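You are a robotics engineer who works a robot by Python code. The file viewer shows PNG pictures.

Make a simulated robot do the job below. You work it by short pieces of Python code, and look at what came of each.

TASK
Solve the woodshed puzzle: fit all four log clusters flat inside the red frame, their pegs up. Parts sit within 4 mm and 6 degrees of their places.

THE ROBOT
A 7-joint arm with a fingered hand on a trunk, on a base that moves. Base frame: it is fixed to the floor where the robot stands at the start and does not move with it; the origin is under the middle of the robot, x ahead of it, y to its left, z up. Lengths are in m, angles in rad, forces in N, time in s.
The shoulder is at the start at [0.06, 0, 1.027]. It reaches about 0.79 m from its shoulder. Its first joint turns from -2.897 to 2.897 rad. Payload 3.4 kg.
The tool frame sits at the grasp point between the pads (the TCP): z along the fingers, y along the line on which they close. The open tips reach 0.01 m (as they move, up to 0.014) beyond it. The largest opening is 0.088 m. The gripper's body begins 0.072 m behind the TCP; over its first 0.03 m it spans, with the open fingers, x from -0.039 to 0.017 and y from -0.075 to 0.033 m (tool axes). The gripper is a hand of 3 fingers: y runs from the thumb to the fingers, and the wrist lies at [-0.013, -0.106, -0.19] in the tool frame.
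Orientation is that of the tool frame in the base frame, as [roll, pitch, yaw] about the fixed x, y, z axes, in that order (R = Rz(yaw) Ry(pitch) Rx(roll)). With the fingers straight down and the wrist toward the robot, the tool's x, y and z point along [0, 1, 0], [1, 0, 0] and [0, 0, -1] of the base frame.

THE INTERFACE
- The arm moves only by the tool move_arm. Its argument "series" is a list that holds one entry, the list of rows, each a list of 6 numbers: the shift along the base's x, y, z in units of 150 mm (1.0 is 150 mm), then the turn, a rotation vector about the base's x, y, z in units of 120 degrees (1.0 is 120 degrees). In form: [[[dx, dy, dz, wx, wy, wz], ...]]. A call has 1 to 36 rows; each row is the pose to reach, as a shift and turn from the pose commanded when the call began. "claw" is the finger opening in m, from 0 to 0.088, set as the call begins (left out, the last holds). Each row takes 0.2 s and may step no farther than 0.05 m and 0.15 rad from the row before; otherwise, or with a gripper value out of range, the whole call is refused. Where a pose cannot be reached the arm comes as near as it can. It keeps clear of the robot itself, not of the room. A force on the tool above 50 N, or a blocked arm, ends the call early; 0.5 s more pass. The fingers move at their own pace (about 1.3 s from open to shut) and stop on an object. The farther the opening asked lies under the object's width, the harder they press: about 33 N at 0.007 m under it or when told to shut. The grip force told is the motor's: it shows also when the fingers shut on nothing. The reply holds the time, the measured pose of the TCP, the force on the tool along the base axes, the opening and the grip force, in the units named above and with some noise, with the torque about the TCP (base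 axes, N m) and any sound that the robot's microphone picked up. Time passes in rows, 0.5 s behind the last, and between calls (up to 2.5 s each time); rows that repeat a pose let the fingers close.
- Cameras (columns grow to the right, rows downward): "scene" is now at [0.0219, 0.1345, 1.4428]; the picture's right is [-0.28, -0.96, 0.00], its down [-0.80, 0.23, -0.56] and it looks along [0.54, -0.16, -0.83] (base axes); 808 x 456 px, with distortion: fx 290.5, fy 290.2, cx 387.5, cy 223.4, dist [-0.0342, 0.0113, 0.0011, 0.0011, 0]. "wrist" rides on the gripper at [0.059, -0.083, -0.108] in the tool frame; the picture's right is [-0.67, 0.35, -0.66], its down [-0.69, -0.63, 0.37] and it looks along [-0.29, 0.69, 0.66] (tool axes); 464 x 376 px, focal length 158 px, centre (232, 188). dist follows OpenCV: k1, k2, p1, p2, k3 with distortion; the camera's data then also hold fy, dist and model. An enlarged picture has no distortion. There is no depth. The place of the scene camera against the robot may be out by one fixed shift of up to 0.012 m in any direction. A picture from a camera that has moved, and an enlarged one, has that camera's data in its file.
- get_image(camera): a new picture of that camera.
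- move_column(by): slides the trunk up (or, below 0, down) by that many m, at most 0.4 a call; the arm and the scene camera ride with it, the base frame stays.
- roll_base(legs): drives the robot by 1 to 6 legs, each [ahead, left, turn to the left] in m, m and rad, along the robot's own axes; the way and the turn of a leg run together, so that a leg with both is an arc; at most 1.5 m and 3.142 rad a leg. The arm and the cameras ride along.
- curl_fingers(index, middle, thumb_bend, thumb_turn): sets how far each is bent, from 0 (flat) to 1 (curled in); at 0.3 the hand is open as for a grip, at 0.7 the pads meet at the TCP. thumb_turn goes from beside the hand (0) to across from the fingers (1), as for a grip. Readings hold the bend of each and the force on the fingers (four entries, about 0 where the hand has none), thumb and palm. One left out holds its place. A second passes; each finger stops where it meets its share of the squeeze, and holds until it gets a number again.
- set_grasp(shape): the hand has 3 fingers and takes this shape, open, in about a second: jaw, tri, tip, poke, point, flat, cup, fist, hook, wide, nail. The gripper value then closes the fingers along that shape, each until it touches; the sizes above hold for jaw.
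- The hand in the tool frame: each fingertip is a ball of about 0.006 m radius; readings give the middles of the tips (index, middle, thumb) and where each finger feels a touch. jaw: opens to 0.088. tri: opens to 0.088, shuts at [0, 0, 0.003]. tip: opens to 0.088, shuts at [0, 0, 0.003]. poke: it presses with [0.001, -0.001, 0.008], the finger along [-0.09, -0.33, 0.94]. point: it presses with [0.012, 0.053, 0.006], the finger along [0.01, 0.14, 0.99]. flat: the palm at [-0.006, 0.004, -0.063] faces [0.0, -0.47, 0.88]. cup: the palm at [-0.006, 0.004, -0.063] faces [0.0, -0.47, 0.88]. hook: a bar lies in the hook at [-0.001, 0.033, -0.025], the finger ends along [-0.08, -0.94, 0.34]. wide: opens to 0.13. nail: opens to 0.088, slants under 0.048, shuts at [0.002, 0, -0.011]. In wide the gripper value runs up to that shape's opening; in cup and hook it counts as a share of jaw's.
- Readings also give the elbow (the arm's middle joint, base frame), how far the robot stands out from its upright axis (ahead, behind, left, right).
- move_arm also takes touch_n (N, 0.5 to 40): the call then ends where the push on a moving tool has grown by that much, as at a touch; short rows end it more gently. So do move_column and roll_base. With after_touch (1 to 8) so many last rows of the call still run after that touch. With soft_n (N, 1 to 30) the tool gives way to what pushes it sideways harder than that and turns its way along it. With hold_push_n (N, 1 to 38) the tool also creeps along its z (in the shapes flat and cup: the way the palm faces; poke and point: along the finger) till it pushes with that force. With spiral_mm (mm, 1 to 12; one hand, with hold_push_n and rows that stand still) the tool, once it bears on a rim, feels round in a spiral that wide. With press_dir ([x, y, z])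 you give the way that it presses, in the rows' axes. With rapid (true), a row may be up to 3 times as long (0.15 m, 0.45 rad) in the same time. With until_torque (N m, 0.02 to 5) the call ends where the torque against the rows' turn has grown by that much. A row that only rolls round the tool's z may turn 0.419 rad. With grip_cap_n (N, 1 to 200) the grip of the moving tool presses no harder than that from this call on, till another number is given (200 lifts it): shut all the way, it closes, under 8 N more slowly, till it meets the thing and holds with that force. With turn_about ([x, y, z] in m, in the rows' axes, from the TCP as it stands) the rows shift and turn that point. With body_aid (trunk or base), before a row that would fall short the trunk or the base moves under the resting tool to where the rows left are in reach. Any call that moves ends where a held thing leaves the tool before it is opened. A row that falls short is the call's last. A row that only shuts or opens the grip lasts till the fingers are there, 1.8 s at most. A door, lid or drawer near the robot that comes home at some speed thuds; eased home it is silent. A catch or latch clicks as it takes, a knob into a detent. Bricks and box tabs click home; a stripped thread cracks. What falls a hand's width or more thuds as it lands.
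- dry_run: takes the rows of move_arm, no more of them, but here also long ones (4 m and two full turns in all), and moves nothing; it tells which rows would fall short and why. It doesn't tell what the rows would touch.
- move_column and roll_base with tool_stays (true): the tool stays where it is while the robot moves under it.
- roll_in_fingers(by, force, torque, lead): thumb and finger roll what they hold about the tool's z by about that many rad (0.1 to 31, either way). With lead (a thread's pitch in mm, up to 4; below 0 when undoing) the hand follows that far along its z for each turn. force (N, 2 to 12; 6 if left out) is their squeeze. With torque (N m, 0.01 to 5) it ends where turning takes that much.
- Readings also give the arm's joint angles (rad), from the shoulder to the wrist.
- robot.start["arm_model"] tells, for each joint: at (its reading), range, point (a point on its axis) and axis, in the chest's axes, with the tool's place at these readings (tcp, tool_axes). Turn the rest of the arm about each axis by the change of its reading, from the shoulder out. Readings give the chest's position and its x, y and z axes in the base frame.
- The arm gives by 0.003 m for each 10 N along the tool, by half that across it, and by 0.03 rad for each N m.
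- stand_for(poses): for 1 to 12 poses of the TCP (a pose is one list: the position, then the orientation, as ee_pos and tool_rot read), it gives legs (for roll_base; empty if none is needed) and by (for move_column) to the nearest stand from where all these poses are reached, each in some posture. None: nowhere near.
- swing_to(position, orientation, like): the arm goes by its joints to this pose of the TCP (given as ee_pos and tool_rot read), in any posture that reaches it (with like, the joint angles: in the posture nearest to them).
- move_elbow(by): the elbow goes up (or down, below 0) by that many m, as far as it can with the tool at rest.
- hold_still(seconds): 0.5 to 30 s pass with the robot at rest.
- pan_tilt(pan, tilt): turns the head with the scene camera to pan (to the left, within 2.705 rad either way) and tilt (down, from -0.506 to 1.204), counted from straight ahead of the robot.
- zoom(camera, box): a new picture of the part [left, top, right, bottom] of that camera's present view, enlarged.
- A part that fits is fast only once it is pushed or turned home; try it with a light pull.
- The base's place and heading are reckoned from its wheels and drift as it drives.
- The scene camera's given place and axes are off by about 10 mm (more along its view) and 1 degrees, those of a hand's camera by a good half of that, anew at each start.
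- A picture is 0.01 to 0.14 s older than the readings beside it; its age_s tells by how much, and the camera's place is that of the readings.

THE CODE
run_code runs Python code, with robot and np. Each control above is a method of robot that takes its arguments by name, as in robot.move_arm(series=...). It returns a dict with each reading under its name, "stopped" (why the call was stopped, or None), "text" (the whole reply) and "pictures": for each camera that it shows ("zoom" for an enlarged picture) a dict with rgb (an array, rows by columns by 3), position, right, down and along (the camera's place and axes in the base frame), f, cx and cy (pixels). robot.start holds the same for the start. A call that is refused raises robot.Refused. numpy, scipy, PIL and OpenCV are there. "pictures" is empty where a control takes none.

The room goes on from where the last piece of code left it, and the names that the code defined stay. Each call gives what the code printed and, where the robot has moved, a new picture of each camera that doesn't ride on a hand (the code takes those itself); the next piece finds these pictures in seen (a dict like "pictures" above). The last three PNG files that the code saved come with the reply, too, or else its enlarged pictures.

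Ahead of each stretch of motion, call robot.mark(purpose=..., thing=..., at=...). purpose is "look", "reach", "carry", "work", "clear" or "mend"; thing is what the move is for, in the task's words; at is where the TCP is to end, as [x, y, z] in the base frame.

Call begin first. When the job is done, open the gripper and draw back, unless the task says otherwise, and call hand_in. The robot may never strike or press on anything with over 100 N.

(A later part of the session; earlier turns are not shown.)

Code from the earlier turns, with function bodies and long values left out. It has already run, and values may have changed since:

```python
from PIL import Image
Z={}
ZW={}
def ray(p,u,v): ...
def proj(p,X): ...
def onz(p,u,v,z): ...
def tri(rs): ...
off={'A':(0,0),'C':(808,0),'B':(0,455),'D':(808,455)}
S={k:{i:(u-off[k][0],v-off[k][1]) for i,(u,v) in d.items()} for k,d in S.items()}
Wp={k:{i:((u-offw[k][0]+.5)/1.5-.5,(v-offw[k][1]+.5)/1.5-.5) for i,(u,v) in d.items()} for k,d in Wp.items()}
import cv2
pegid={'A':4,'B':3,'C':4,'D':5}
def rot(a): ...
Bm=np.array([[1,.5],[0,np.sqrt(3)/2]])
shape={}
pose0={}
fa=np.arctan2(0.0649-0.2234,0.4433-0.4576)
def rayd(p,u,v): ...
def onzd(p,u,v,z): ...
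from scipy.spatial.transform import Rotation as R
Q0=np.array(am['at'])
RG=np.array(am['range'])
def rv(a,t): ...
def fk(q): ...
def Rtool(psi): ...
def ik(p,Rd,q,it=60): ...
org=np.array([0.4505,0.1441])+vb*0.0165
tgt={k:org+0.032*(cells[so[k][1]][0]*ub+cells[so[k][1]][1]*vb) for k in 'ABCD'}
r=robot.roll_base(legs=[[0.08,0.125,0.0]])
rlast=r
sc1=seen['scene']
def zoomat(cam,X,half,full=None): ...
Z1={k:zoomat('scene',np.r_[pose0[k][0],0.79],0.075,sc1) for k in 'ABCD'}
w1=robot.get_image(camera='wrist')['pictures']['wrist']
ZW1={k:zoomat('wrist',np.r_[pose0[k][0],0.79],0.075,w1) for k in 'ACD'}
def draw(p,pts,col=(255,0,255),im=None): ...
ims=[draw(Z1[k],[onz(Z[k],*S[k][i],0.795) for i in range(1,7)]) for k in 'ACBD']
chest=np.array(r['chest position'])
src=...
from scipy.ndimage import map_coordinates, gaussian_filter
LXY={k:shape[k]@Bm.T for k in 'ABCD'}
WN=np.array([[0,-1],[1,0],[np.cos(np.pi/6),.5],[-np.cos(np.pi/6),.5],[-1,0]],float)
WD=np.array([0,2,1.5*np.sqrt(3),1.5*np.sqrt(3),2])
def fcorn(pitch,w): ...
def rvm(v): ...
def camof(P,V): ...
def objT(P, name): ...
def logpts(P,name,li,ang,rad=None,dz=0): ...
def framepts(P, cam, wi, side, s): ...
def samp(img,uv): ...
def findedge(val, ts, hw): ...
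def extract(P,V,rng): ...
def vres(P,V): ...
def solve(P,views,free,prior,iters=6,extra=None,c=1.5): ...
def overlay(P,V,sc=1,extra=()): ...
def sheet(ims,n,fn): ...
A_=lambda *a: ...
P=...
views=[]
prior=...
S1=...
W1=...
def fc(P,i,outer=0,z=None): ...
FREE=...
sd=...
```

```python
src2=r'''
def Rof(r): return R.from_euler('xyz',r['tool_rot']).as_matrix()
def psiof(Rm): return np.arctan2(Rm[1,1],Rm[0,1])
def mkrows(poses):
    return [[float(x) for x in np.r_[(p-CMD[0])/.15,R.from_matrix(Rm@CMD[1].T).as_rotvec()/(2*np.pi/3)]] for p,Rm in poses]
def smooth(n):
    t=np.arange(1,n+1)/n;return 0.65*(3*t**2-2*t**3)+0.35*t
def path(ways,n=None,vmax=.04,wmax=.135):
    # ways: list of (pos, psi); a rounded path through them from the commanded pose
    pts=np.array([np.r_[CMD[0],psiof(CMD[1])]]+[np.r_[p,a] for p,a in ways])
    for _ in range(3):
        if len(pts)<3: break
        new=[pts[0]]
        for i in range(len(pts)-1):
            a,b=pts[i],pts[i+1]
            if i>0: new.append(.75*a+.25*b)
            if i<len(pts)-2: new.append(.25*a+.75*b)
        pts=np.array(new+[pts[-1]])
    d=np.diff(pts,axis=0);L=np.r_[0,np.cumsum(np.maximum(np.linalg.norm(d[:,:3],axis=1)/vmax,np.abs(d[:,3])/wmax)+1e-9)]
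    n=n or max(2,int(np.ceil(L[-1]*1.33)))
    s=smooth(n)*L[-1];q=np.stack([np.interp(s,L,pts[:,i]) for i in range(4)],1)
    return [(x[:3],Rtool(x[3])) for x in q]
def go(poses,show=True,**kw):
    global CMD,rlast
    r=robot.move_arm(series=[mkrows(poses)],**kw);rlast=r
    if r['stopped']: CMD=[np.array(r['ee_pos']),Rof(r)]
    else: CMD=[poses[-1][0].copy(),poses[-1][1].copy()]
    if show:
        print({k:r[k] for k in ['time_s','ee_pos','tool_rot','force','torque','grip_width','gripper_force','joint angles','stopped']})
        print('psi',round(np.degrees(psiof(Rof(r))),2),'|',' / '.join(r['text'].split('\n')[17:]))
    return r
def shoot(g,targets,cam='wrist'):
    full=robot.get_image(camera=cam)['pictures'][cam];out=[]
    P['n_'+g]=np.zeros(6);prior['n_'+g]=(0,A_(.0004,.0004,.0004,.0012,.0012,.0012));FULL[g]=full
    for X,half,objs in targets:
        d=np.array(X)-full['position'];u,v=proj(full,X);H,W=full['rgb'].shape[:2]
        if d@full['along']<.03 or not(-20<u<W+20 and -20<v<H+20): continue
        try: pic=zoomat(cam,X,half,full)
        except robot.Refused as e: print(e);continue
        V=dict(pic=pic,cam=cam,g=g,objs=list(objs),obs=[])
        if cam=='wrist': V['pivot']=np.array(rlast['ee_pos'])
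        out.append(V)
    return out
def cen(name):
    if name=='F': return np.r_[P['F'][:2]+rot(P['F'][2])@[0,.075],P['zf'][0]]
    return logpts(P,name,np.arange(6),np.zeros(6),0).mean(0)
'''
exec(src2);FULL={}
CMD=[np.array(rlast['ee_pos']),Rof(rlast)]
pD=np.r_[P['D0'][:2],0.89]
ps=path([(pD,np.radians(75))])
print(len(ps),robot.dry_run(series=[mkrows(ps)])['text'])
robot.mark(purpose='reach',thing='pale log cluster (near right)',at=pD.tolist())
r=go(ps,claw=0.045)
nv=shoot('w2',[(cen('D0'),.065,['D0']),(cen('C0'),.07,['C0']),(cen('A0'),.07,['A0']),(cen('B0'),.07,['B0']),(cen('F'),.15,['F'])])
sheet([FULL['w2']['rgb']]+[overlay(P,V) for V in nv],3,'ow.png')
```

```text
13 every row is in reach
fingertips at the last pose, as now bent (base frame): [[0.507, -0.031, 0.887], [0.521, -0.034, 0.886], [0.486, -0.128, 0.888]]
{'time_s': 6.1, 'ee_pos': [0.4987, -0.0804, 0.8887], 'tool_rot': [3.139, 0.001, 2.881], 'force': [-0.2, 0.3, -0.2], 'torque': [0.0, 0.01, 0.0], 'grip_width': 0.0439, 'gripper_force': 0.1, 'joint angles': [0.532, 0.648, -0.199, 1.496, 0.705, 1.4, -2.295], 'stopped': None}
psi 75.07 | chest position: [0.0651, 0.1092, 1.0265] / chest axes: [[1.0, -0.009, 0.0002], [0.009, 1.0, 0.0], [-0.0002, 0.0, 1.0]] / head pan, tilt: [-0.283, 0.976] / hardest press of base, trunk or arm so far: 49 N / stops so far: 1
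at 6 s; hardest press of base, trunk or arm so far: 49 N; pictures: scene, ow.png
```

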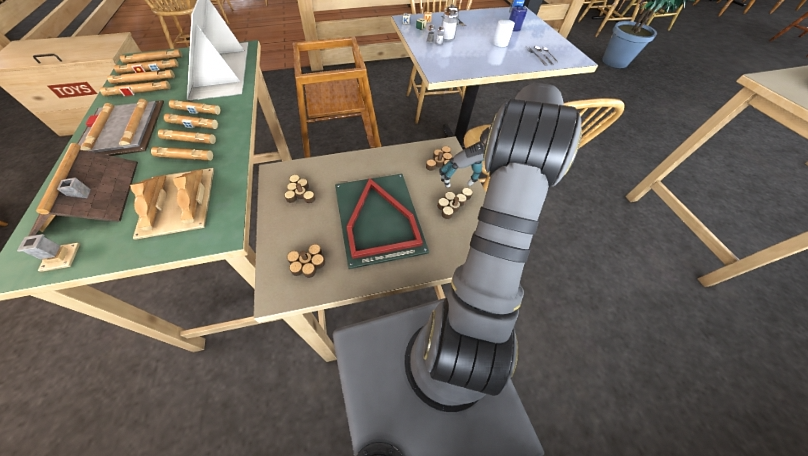

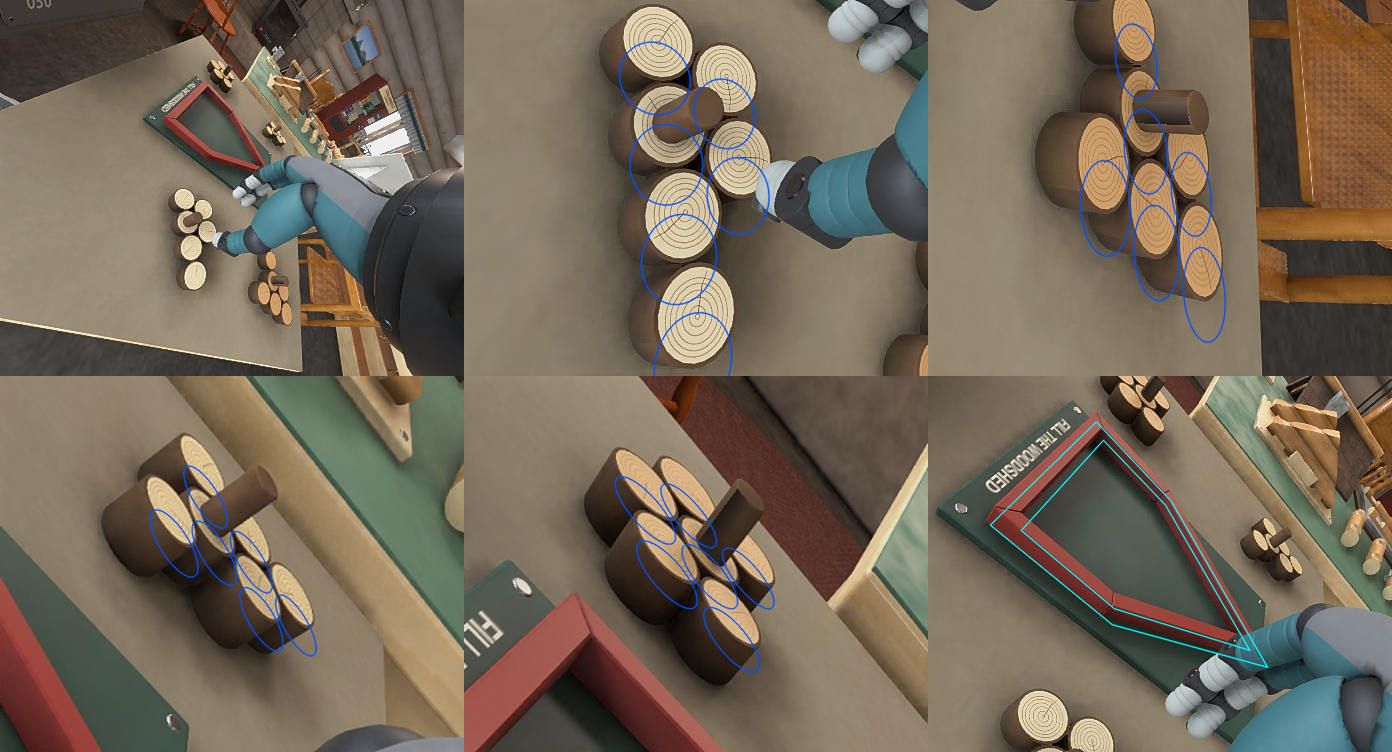

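```python
ns=shoot('s2',[(cen(k+'0'),.075,[k+'0']) for k in 'ABCD']+[(cen('F'),.135,['F'])],cam='scene')
W2={'D':{4:(725-464,80),6:(657-464,45),2:(738-464,158),3:(685-464,215),1:(697-464,316)},'C':{5:(1134-928,28),6:(1102-928,162),3:(1153-928,208),1:(1200-928,250)},'A':{6:(170,513-376),1:(293,594-376),2:(257,590-376)}}
for V in nv:
    k=V['objs'][0][0]
    if k in W2: V['pts']=[(lambda P,k=k,i=i:logpts(P,k+'0',np.array([i-1]),np.zeros(1),0)[0],uv,2.) for i,uv in W2[k].items()]
for g in('s1','w1'): prior['n_'+g]=(0,A_(.002,.002,.0005,.002,.002,.003))
FREE+=['n_w2','n_s2'];views+=nv+ns
sd=solve(P,views,FREE,prior,8,c=5)
for V in views: V['pts']=[]
for rng in (3,1.5,1):
    for V in views: extract(P,V,rng)
    sd=solve(P,views,FREE,prior,4)
for k in FREE: print(k,P[k],sd[k])
print([round(float(np.median(np.abs(vres(P,V)))),2) for V in views])
sheet([overlay(P,V) for V in nv],3,'ow.png')
sheet([overlay(P,V) for V in ns],2,'os.png')
```

```text
cam_scene [0.002  0.0095 0.0006 0.0013 0.0149 0.0046] [0.003  0.0027 0.004  0.0009 0.0038 0.0055]
cam_wrist [-0.0022  0.0015 -0.0097 -0.0002 -0.002  -0.0036] [0.0029 0.0018 0.0029 0.0043 0.0025 0.0044]
b0 [-0.0021  0.0008  0.0021 -0.0001  0.0002] [0.0013 0.0013 0.0011 0.0007 0.0007]
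A0 [ 0.6522  0.312  -0.3328] [0.0025 0.0018 0.0066]
B0 [0.4396 0.3289 0.0766] [0.0025 0.0013 0.0066]
C0 [ 0.6546 -0.1062 -0.3019] [0.0011 0.0015 0.0066]
D0 [ 0.4842 -0.0778 -0.0046] [0.0008 0.0007 0.0066]
zt [0.7991] [0.0044]
pitch [0.03] [0.0001]
F [ 0.4306  0.1337 -1.6526] [0.0013 0.0008 0.0066]
zf [0.826] [0.0044]
fw [0.0149] [0.0001]
zb [0.8115] [0.0044]
ft [0.013] [0.0001]
rl [0.0133] [0.]
rr [0.0009 0.0021] [0.0004 0.0004]
n_s0 [-0.     -0.     -0.0001 -0.0001 -0.0001 -0.0007] [0.0004 0.0004 0.0003 0.0009 0.0009 0.001 ]
n_s1 [-0.0009 -0.0006 -0.0001  0.0004 -0.0005  0.0006] [0.0004 0.0004 0.0003 0.0009 0.0009 0.001 ]
n_w0 [ 0.      0.     -0.0004 -0.0004 -0.0005  0.0007] [0.0004 0.0004 0.0003 0.0009 0.0009 0.001 ]
n_w1 [-0.0003  0.0002  0.0005 -0.0005  0.0005 -0.0008] [0.0007 0.0007 0.0004 0.0009 0.0009 0.001 ]
n_w2 [ 0.     -0.      0.0001 -0.0002  0.0006 -0.0004] [0.0004 0.0004 0.0004 0.0009 0.0008 0.001 ]
n_s2 [ 0.      0.0001  0.0001 -0.0001  0.0003  0.0006] [0.0004 0.0004 0.0003 0.0008 0.0008 0.001 ]
[0.22, 0.22, 0.27, 0.22, 0.25, 0.2, 0.27, 0.22, 0.26, 0.26, 0.28, 0.18, 0.22, 0.22, 0.15, 0.16, 0.3, 0.36, 0.22, 0.21, 0.27, 0.38, 0.29, 0.18, 0.19, 0.19, 0.18, 0.17]
at 6 s; hardest press of base, trunk or arm so far: 49 N; pictures: ow.png, os.png
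```

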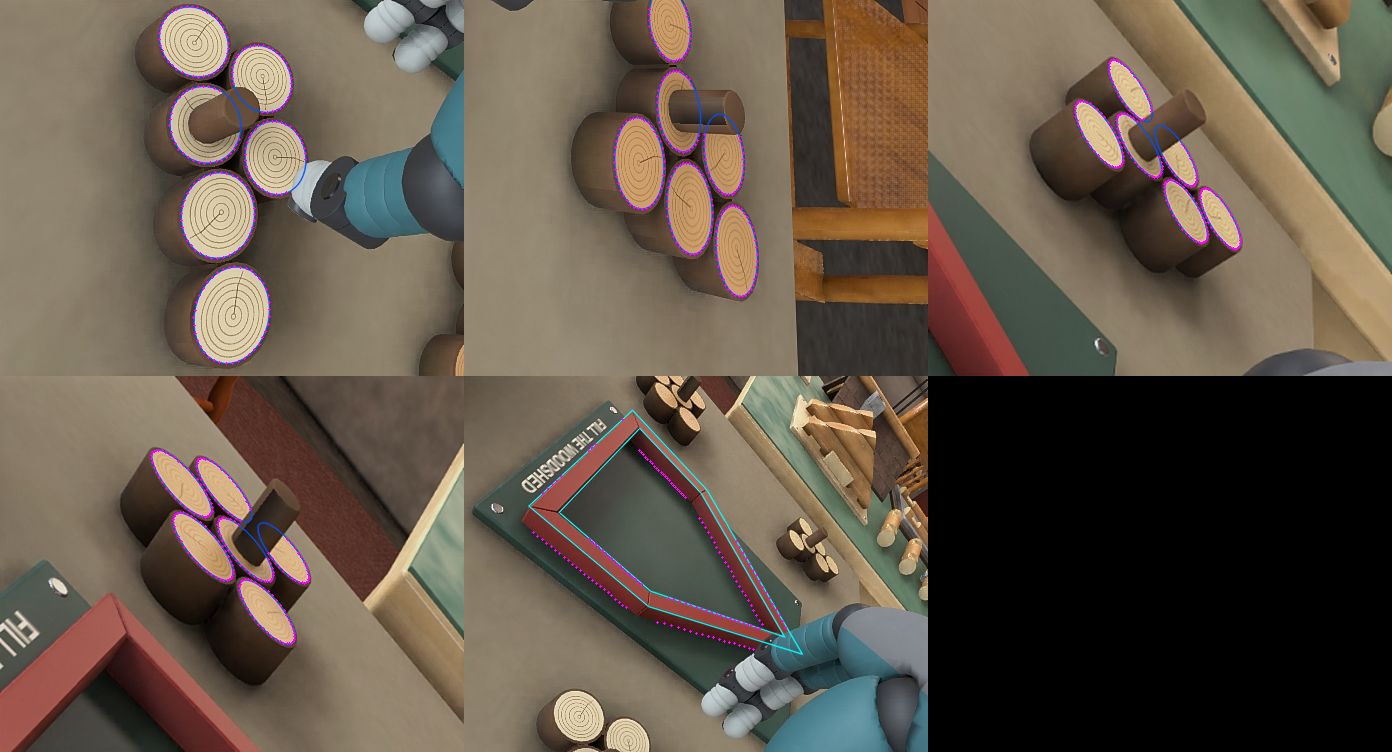

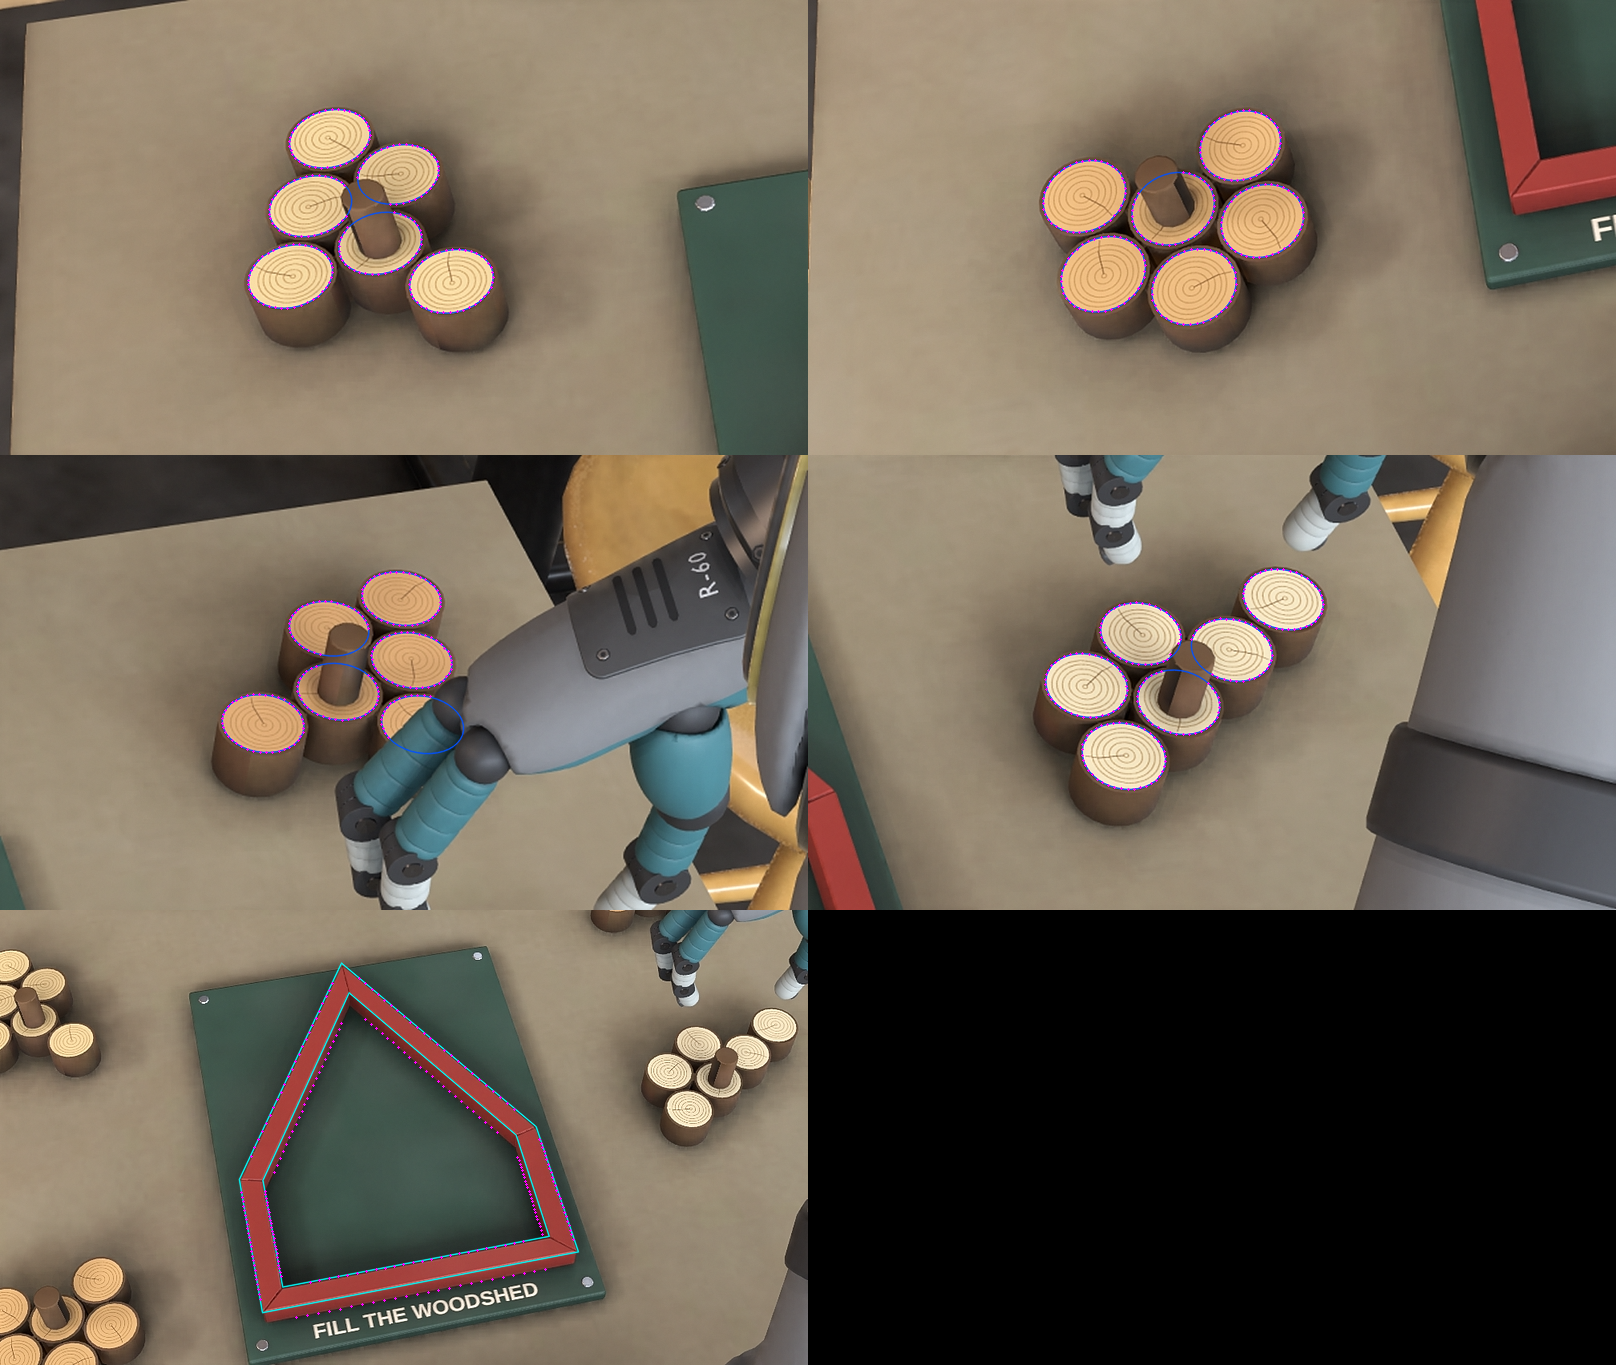

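```python
def tipsw(r): return np.array(r['ee_pos'])+np.array(r['fingertips'])@Rof(r).T
print(rlast['fingertips'],tipsw(rlast))
def drawballs(im,cam,Xs,rad,sc):
    for X in Xs:
        d=X-cam['position'];L=np.linalg.norm(d);d/=L;a=np.cross(d,[0,0,1.]);a/=np.linalg.norm(a);b=np.cross(d,a);t=np.linspace(0,2*np.pi,50)
        pts=X+rad*(np.outer(np.cos(t),a)+np.outer(np.sin(t),b))
        cv2.polylines(im,[np.round(((proj(cam,pts)+.5)*sc-.5)*16).astype(np.int32)],True,(255,0,0),1,cv2.LINE_AA,4)
    return im
def drawcirc(im,cam,X,sc,col=(0,255,0)):
    cv2.polylines(im,[np.round(((proj(cam,X)+.5)*sc-.5)*16).astype(np.int32)],True,col,1,cv2.LINE_AA,4)
tw=tipsw(rlast)
Vt=dict(pic=zoomat('wrist',tw.mean(0),.035),cam='wrist',g='w2',objs=[],pivot=np.array(rlast['ee_pos']))
Vs=dict(pic=zoomat('scene',tw.mean(0),.04),cam='scene',g='s2',objs=[])
sheet([drawballs(overlay(P,Vt,2),camof(P,Vt),tw,.006,2),drawballs(overlay(P,Vs,1.5),camof(P,Vs),tw,.006,1.5)],2,'tips.png')
ims=[];a=np.linspace(0,2*np.pi,50)
for V in [nv[0],nv[1],nv[2],nv[3]]:
    nm=V['objs'][0];V2=dict(V,objs=[],obs=[]);im=overlay(P,V2,2);cam=camof(P,V)
    drawcirc(im,cam,logpts(P,nm,np.full(50,pegid[nm[0]]-1),a,.0065,.026),2)
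    drawcirc(im,cam,logpts(P,nm,np.full(50,pegid[nm[0]]-1),a,.0065,0),2)
    for li in range(6): drawcirc(im,cam,logpts(P,nm,np.full(50,li),a,.0145,-.02),2,(0,255,255))
    ims.append(im)
sheet(ims,2,'peg.png')
```

```text
[[0.0058, 0.0288, 0.0031], [-0.0094, 0.028, 0.0031], [0.0003, -0.0284, 0.0015]] [[ 0.5005 -0.0511  0.8857]
 [ 0.515  -0.0558  0.8857]
 [ 0.4911 -0.1078  0.8871]]
at 6 s; hardest press of base, trunk or arm so far: 49 N; pictures: peg.png
```

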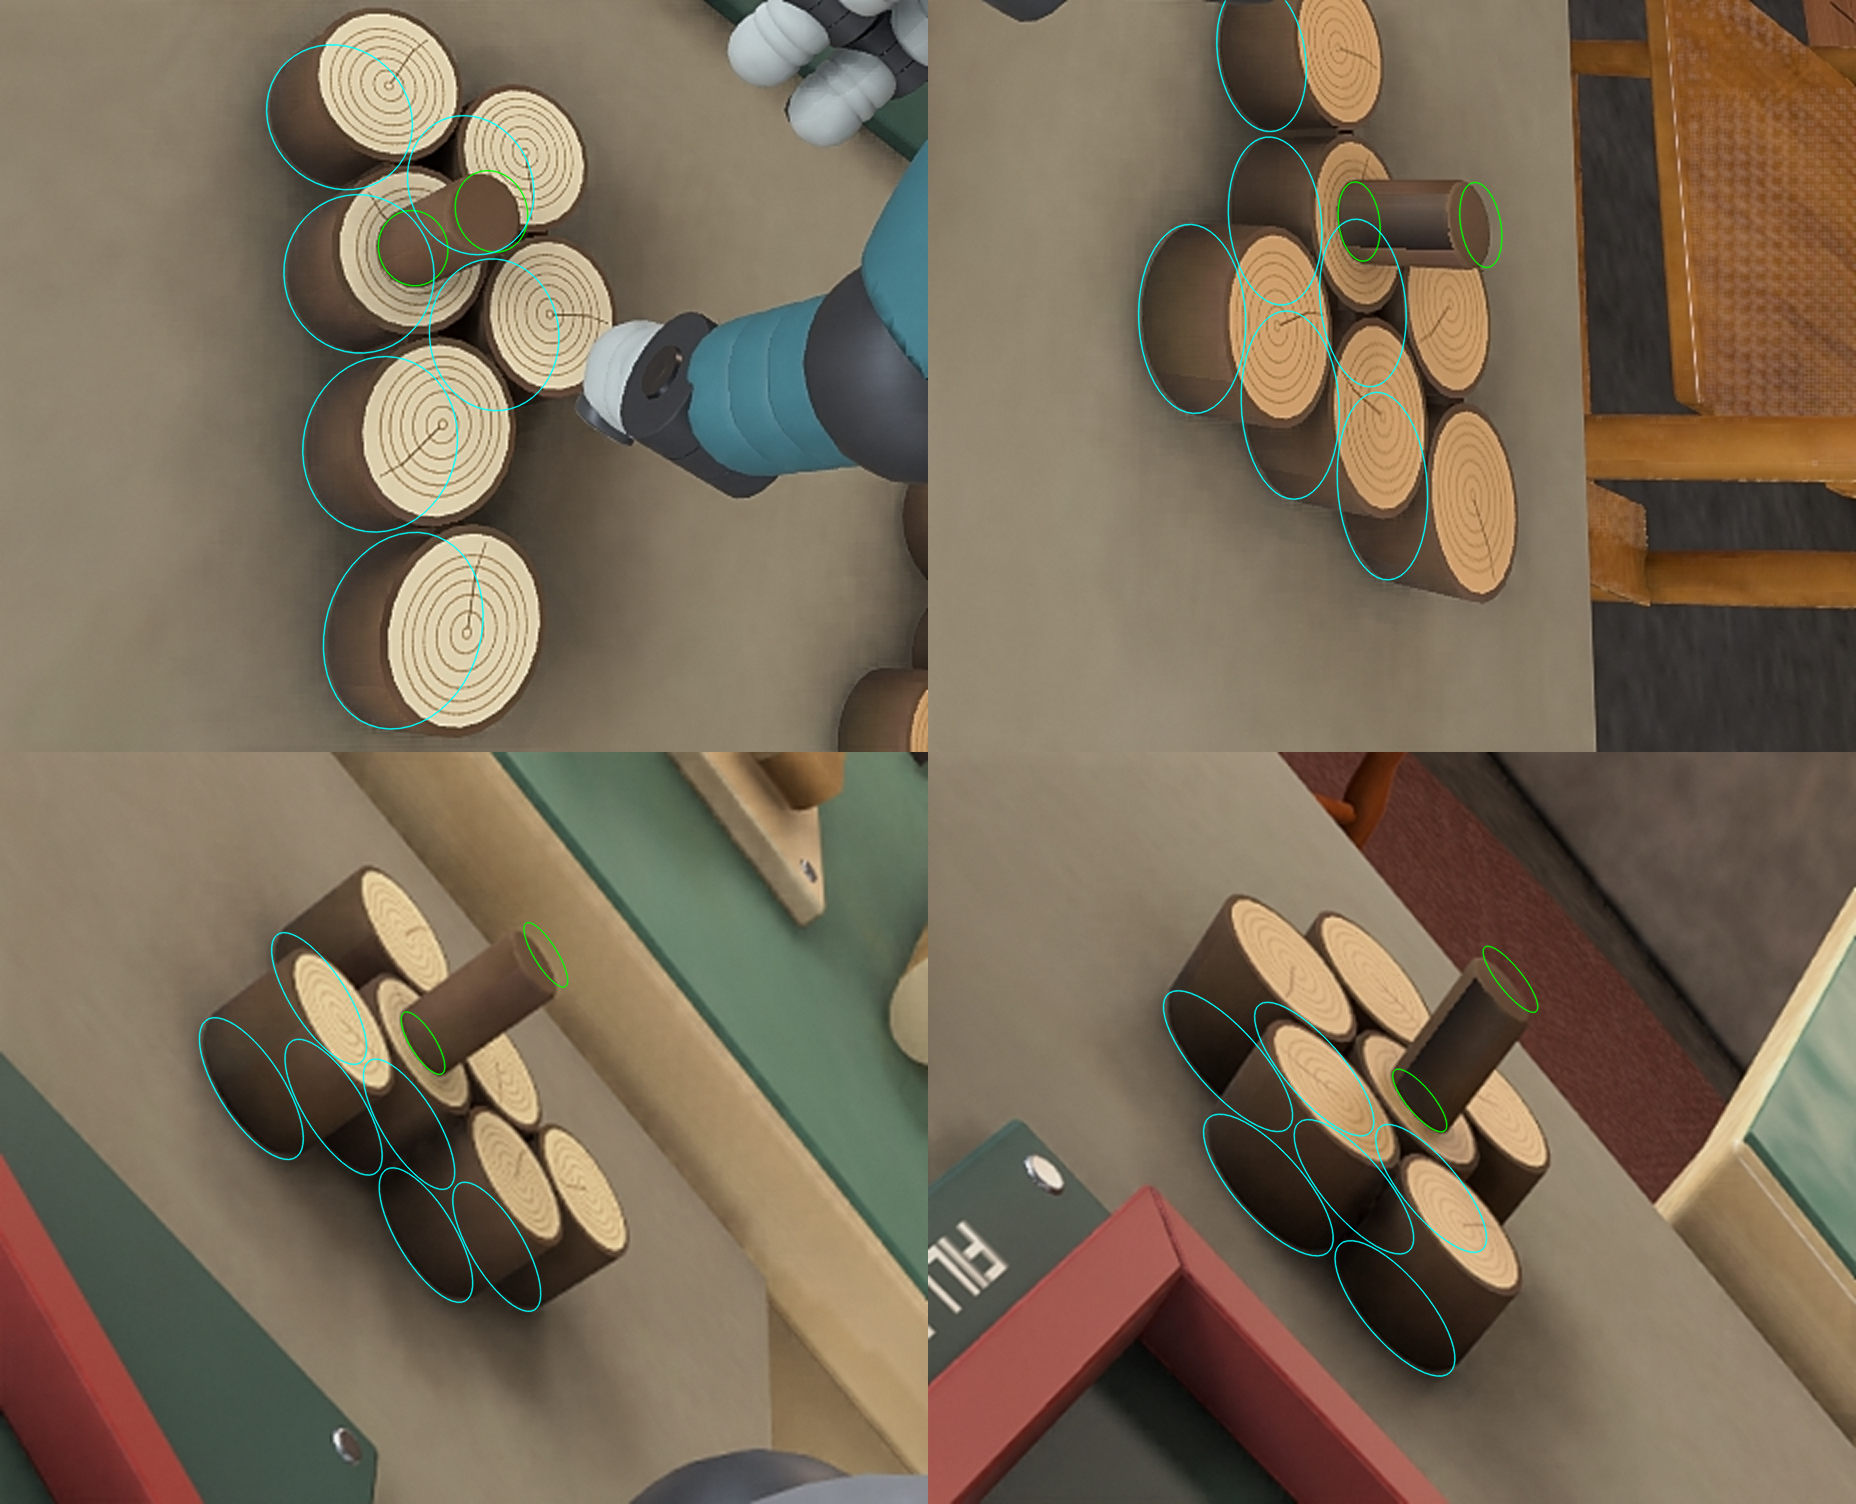

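View /workdir/runs/start0/tips.png

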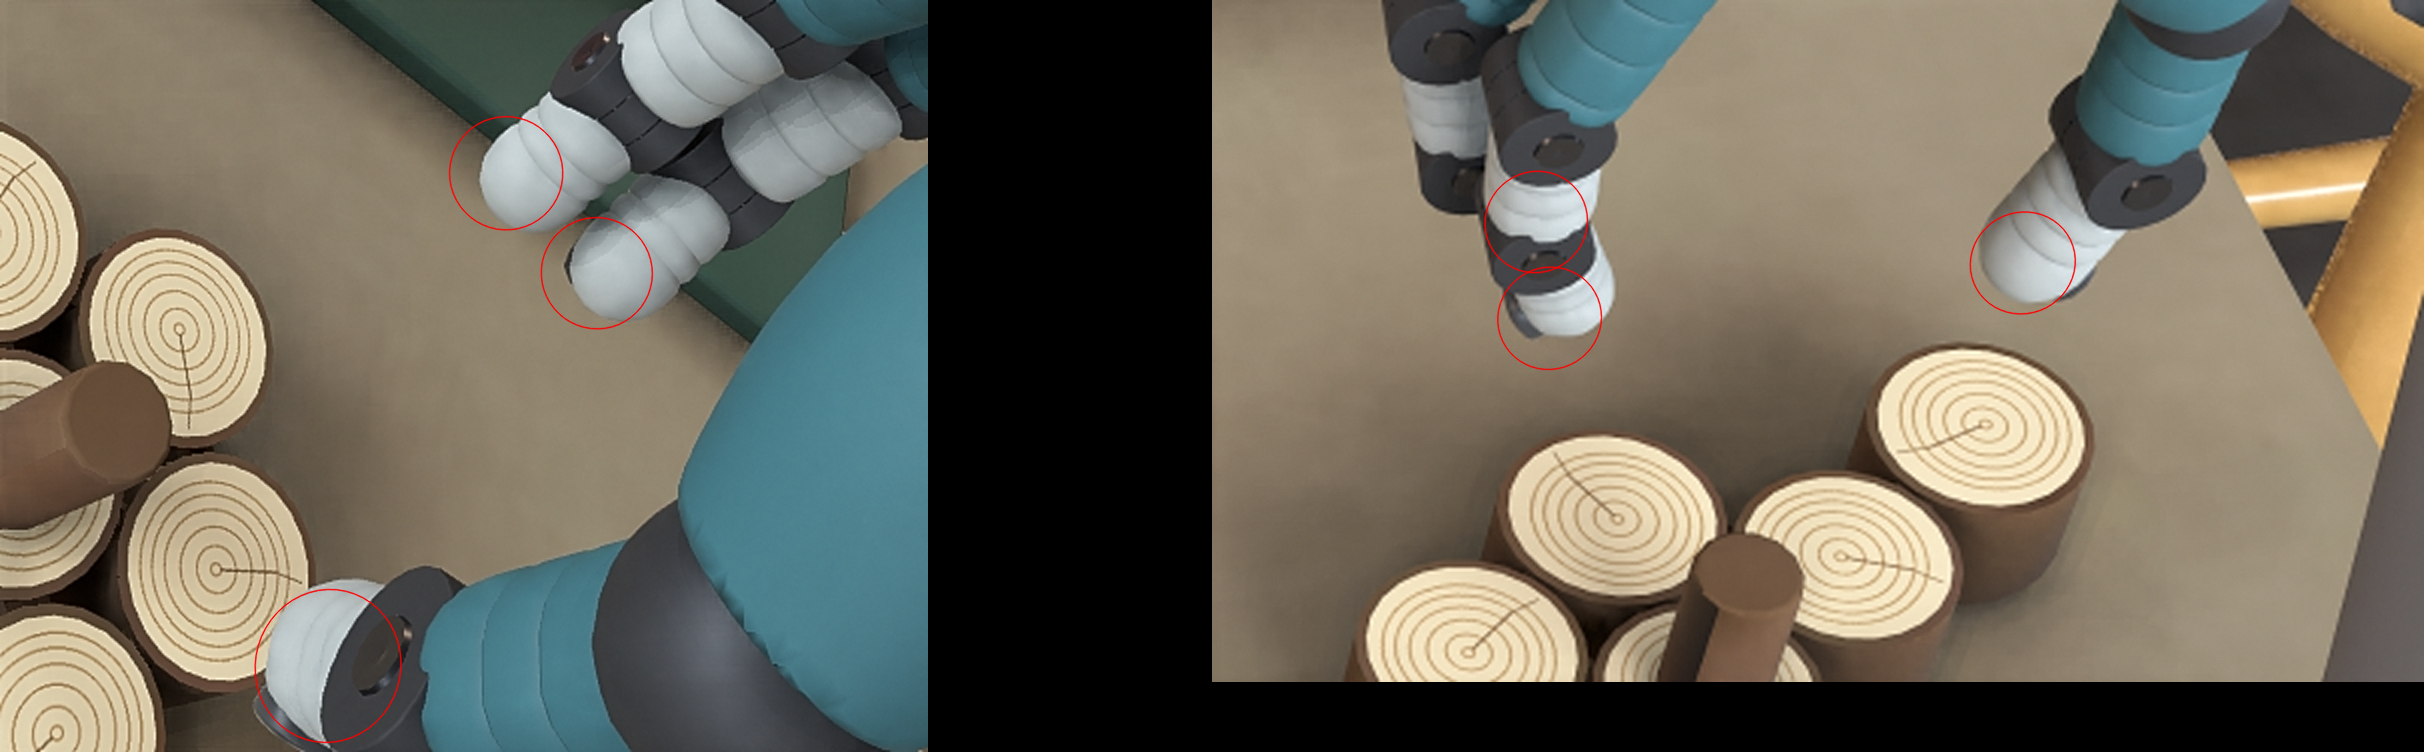

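```python
P['zt'][0]+=.005;P['lh'][0]=.02
f2=lambda u,v,s:((u+.5)/s-.5,(v+.5)/s-.5)
Vt['obs']=[];Vs['obs']=[]
Vt['pts']=[(lambda P,X=X:X,f2(*uv,2),3.) for X,uv in zip(tw,[(530,177),(622,268),(335,657)])]
Vs['pts']=[(lambda P,X=X:X,f2(*uv,1.5),3.) for X,uv in zip(tw[[2]],[(2029-1212,253)])]
views+=[Vt,Vs]
sd=solve(P,views,FREE,prior,5)
for k in ['cam_scene','cam_wrist','D0','F','zt','zb','zf']: print(k,P[k],sd[k])
PEG=A_(-.0018,.0007,0)
def grasp_pose(name,psi,dz=.015):
    t,_=objT(P,name);return t+[0,0,dz]-Rtool(psi)@PEG
CMD=[np.array(rlast['ee_pos']),Rof(rlast)]
psi=np.radians(75);pg=grasp_pose('D0',psi);print(pg)
robot.mark(purpose='reach',thing='peg of the pale log cluster',at=pg.tolist())
r=go(path([(pg+[0,0,.035],psi),(pg,psi)],n=6))
nv=shoot('w3',[(cen('D0'),.06,['D0']),(cen('C0'),.07,['C0']),(cen('F'),.15,['F'])])
sheet([overlay(P,V,1.5) for V in nv],3,'ow.png')
```

```text
cam_scene [0.0025 0.0107 0.0019 0.0013 0.0141 0.0035] [0.0028 0.0012 0.0023 0.0009 0.0035 0.0051]
cam_wrist [-0.0033  0.0022 -0.0085  0.0006 -0.0025 -0.0045] [0.0008 0.001  0.0012 0.004  0.0024 0.004 ]
D0 [ 0.4842 -0.0777 -0.0032] [0.0006 0.0005 0.0061]
F [ 0.4304  0.1337 -1.6512] [0.0013 0.0008 0.0061]
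zt [0.8022] [0.0011]
zb [0.8096] [0.0012]
zf [0.8241] [0.0012]
[ 0.4823 -0.078   0.8372]
{'time_s': 7.7, 'ee_pos': [0.4813, -0.0782, 0.8374], 'tool_rot': [-3.136, -0.003, 2.879], 'force': [0.2, -0.3, 0.1], 'torque': [-0.01, 0.01, -0.05], 'grip_width': 0.0439, 'gripper_force': 0.1, 'joint angles': [0.555, 0.7, -0.185, 1.593, 0.719, 1.283, -2.398], 'stopped': None}
psi 74.96 | chest position: [0.0651, 0.1092, 1.0265] / chest axes: [[1.0, -0.009, 0.0002], [0.009, 1.0, 0.0], [-0.0002, 0.0, 1.0]] / head pan, tilt: [-0.283, 0.976] / hardest press of base, trunk or arm so far: 49 N / stops so far: 1
at 8 s; hardest press of base, trunk or arm so far: 49 N; pictures: scene
```

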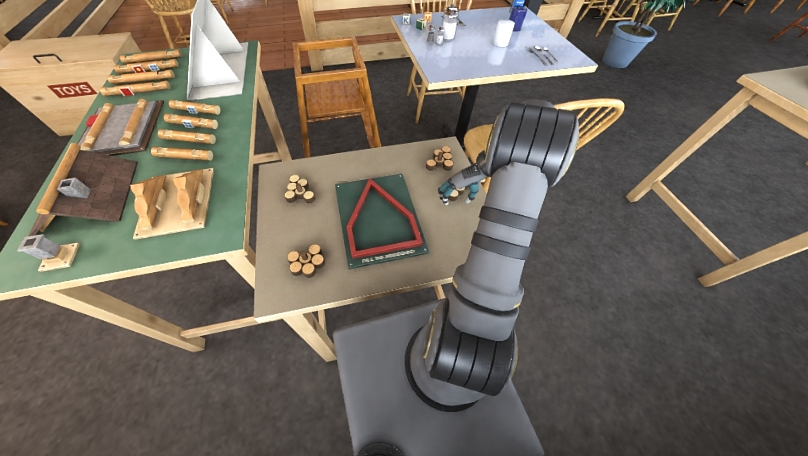

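```python
def refit(nv,newfree=(),rngs=(3,1.5,1),allv=True,it=3):
    global views
    for g in {V['g'] for V in nv}:
        if 'n_'+g not in FREE: FREE.append('n_'+g)
    for k in newfree:
        if k not in FREE: FREE.append(k)
    views+= [V for V in nv if not any(V is U for U in views)]
    for rng in rngs:
        for V in nv: extract(P,V,rng)
        sd=solve(P,views,FREE,prior,it)
    print('med res',[round(float(np.median(np.abs(vres(P,V)))),2) if len(vres(P,V)) else None for V in nv])
    return sd
im0=overlay(P,nv[0],2)
sd=refit(nv)
for k in ['cam_wrist','D0','F','zt','zb','zf','n_w3']: print(k,P[k],sd[k])
t,_=objT(P,'D0');print('peg in tool',Rof(rlast).T@(t-rlast['ee_pos']))
sheet([im0,overlay(P,nv[2],2)],2,'ow.png')
```

```text
med res [None, 0.26, 0.15]
cam_wrist [-0.0028  0.0023 -0.0087  0.0016 -0.0028 -0.006 ] [0.0007 0.0009 0.001  0.0039 0.0023 0.004 ]
D0 [ 0.4844 -0.0779 -0.0016] [0.0006 0.0005 0.006 ]
F [ 0.4301  0.1339 -1.6496] [0.0012 0.0007 0.006 ]
zt [0.8018] [0.0011]
zb [0.8093] [0.0011]
zf [0.8237] [0.0011]
n_w3 [ 0.0002  0.0004  0.0003 -0.0004 -0.0011  0.0002] [0.0003 0.0003 0.0003 0.0008 0.0009 0.0009]
peg in tool [-0.003   0.0012  0.0156]
at 8 s; hardest press of base, trunk or arm so far: 49 N; pictures: ow.png
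```

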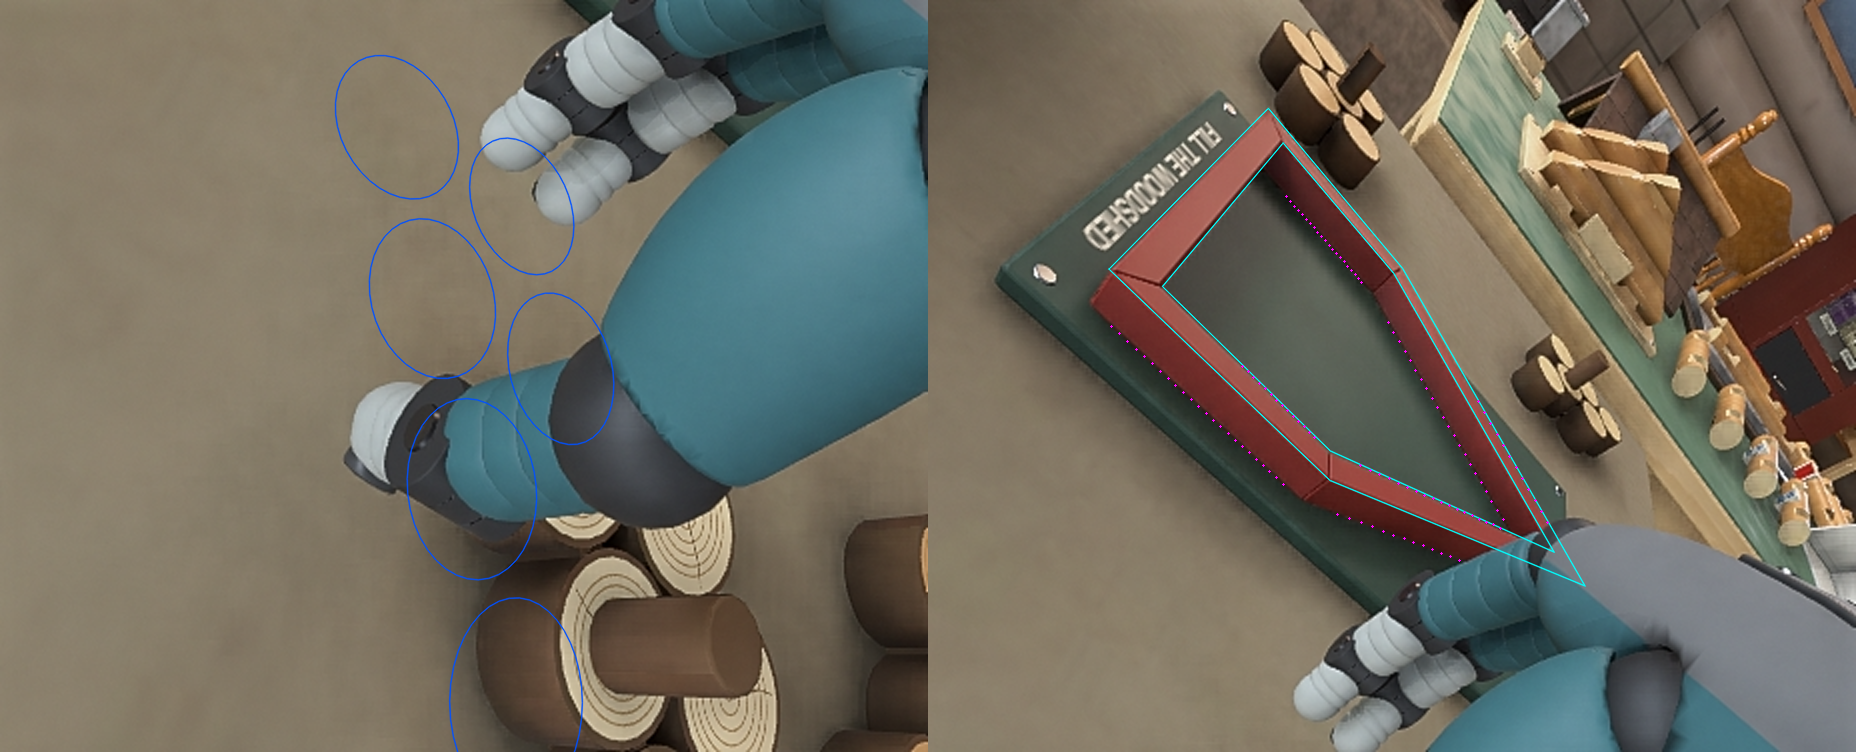

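```python
print(rlast['text'])
a=zoomat('scene',[0.5,-0.1,0.82],.13)
w=robot.get_image(camera='wrist')['pictures']['wrist']
b=robot.zoom(camera='wrist',box=[170,200,387,376])['pictures']['zoom']
Image.fromarray(a['rgb']).resize((1616,910),Image.LANCZOS).save('a.png')
sheet([cv2.resize(w['rgb'],None,fx=2,fy=2,interpolation=cv2.INTER_CUBIC),cv2.resize(b['rgb'],None,fx=2,fy=2,interpolation=cv2.INTER_CUBIC)],2,'b.png')
```

```text
time_s: 7.7
ee_pos: [0.4813, -0.0782, 0.8374]
tool_rot: [-3.136, -0.003, 2.879]
force: [0.2, -0.3, 0.1]
torque: [-0.01, 0.01, -0.05]
grip_width: 0.0439
gripper_force: 0.1
shape: jaw
bend: [0.5, 0.5, 0.5, 1.0]
finger forces: [0.0, 0.0, 0.1, 0.0, 0.0, 0.1]
fingertips: [[0.0058, 0.0288, 0.0031], [-0.0094, 0.028, 0.0031], [0.0003, -0.0284, 0.0015]]
joint angles: [0.555, 0.7, -0.185, 1.593, 0.719, 1.283, -2.398]
elbow: [0.2852, -0.0017, 1.2051]
joints allow a turn about the tool's z of: [1.745, -1.92]
trunk travel left (down, up): [-0.5, 0.09]
robot x, y, heading: [0.0635, 0.109, -0.005]
stands out: [0.464, 0.28, 0.268, 0.347]
chest position: [0.0651, 0.1092, 1.0265]
chest axes: [[1.0, -0.009, 0.0002], [0.009, 1.0, 0.0], [-0.0002, 0.0, 1.0]]
head pan, tilt: [-0.283, 0.976]
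hardest press of base, trunk or arm so far: 49 N
stops so far: 1
at 8 s; hardest press of base, trunk or arm so far: 49 N; pictures: a.png, b.png
```

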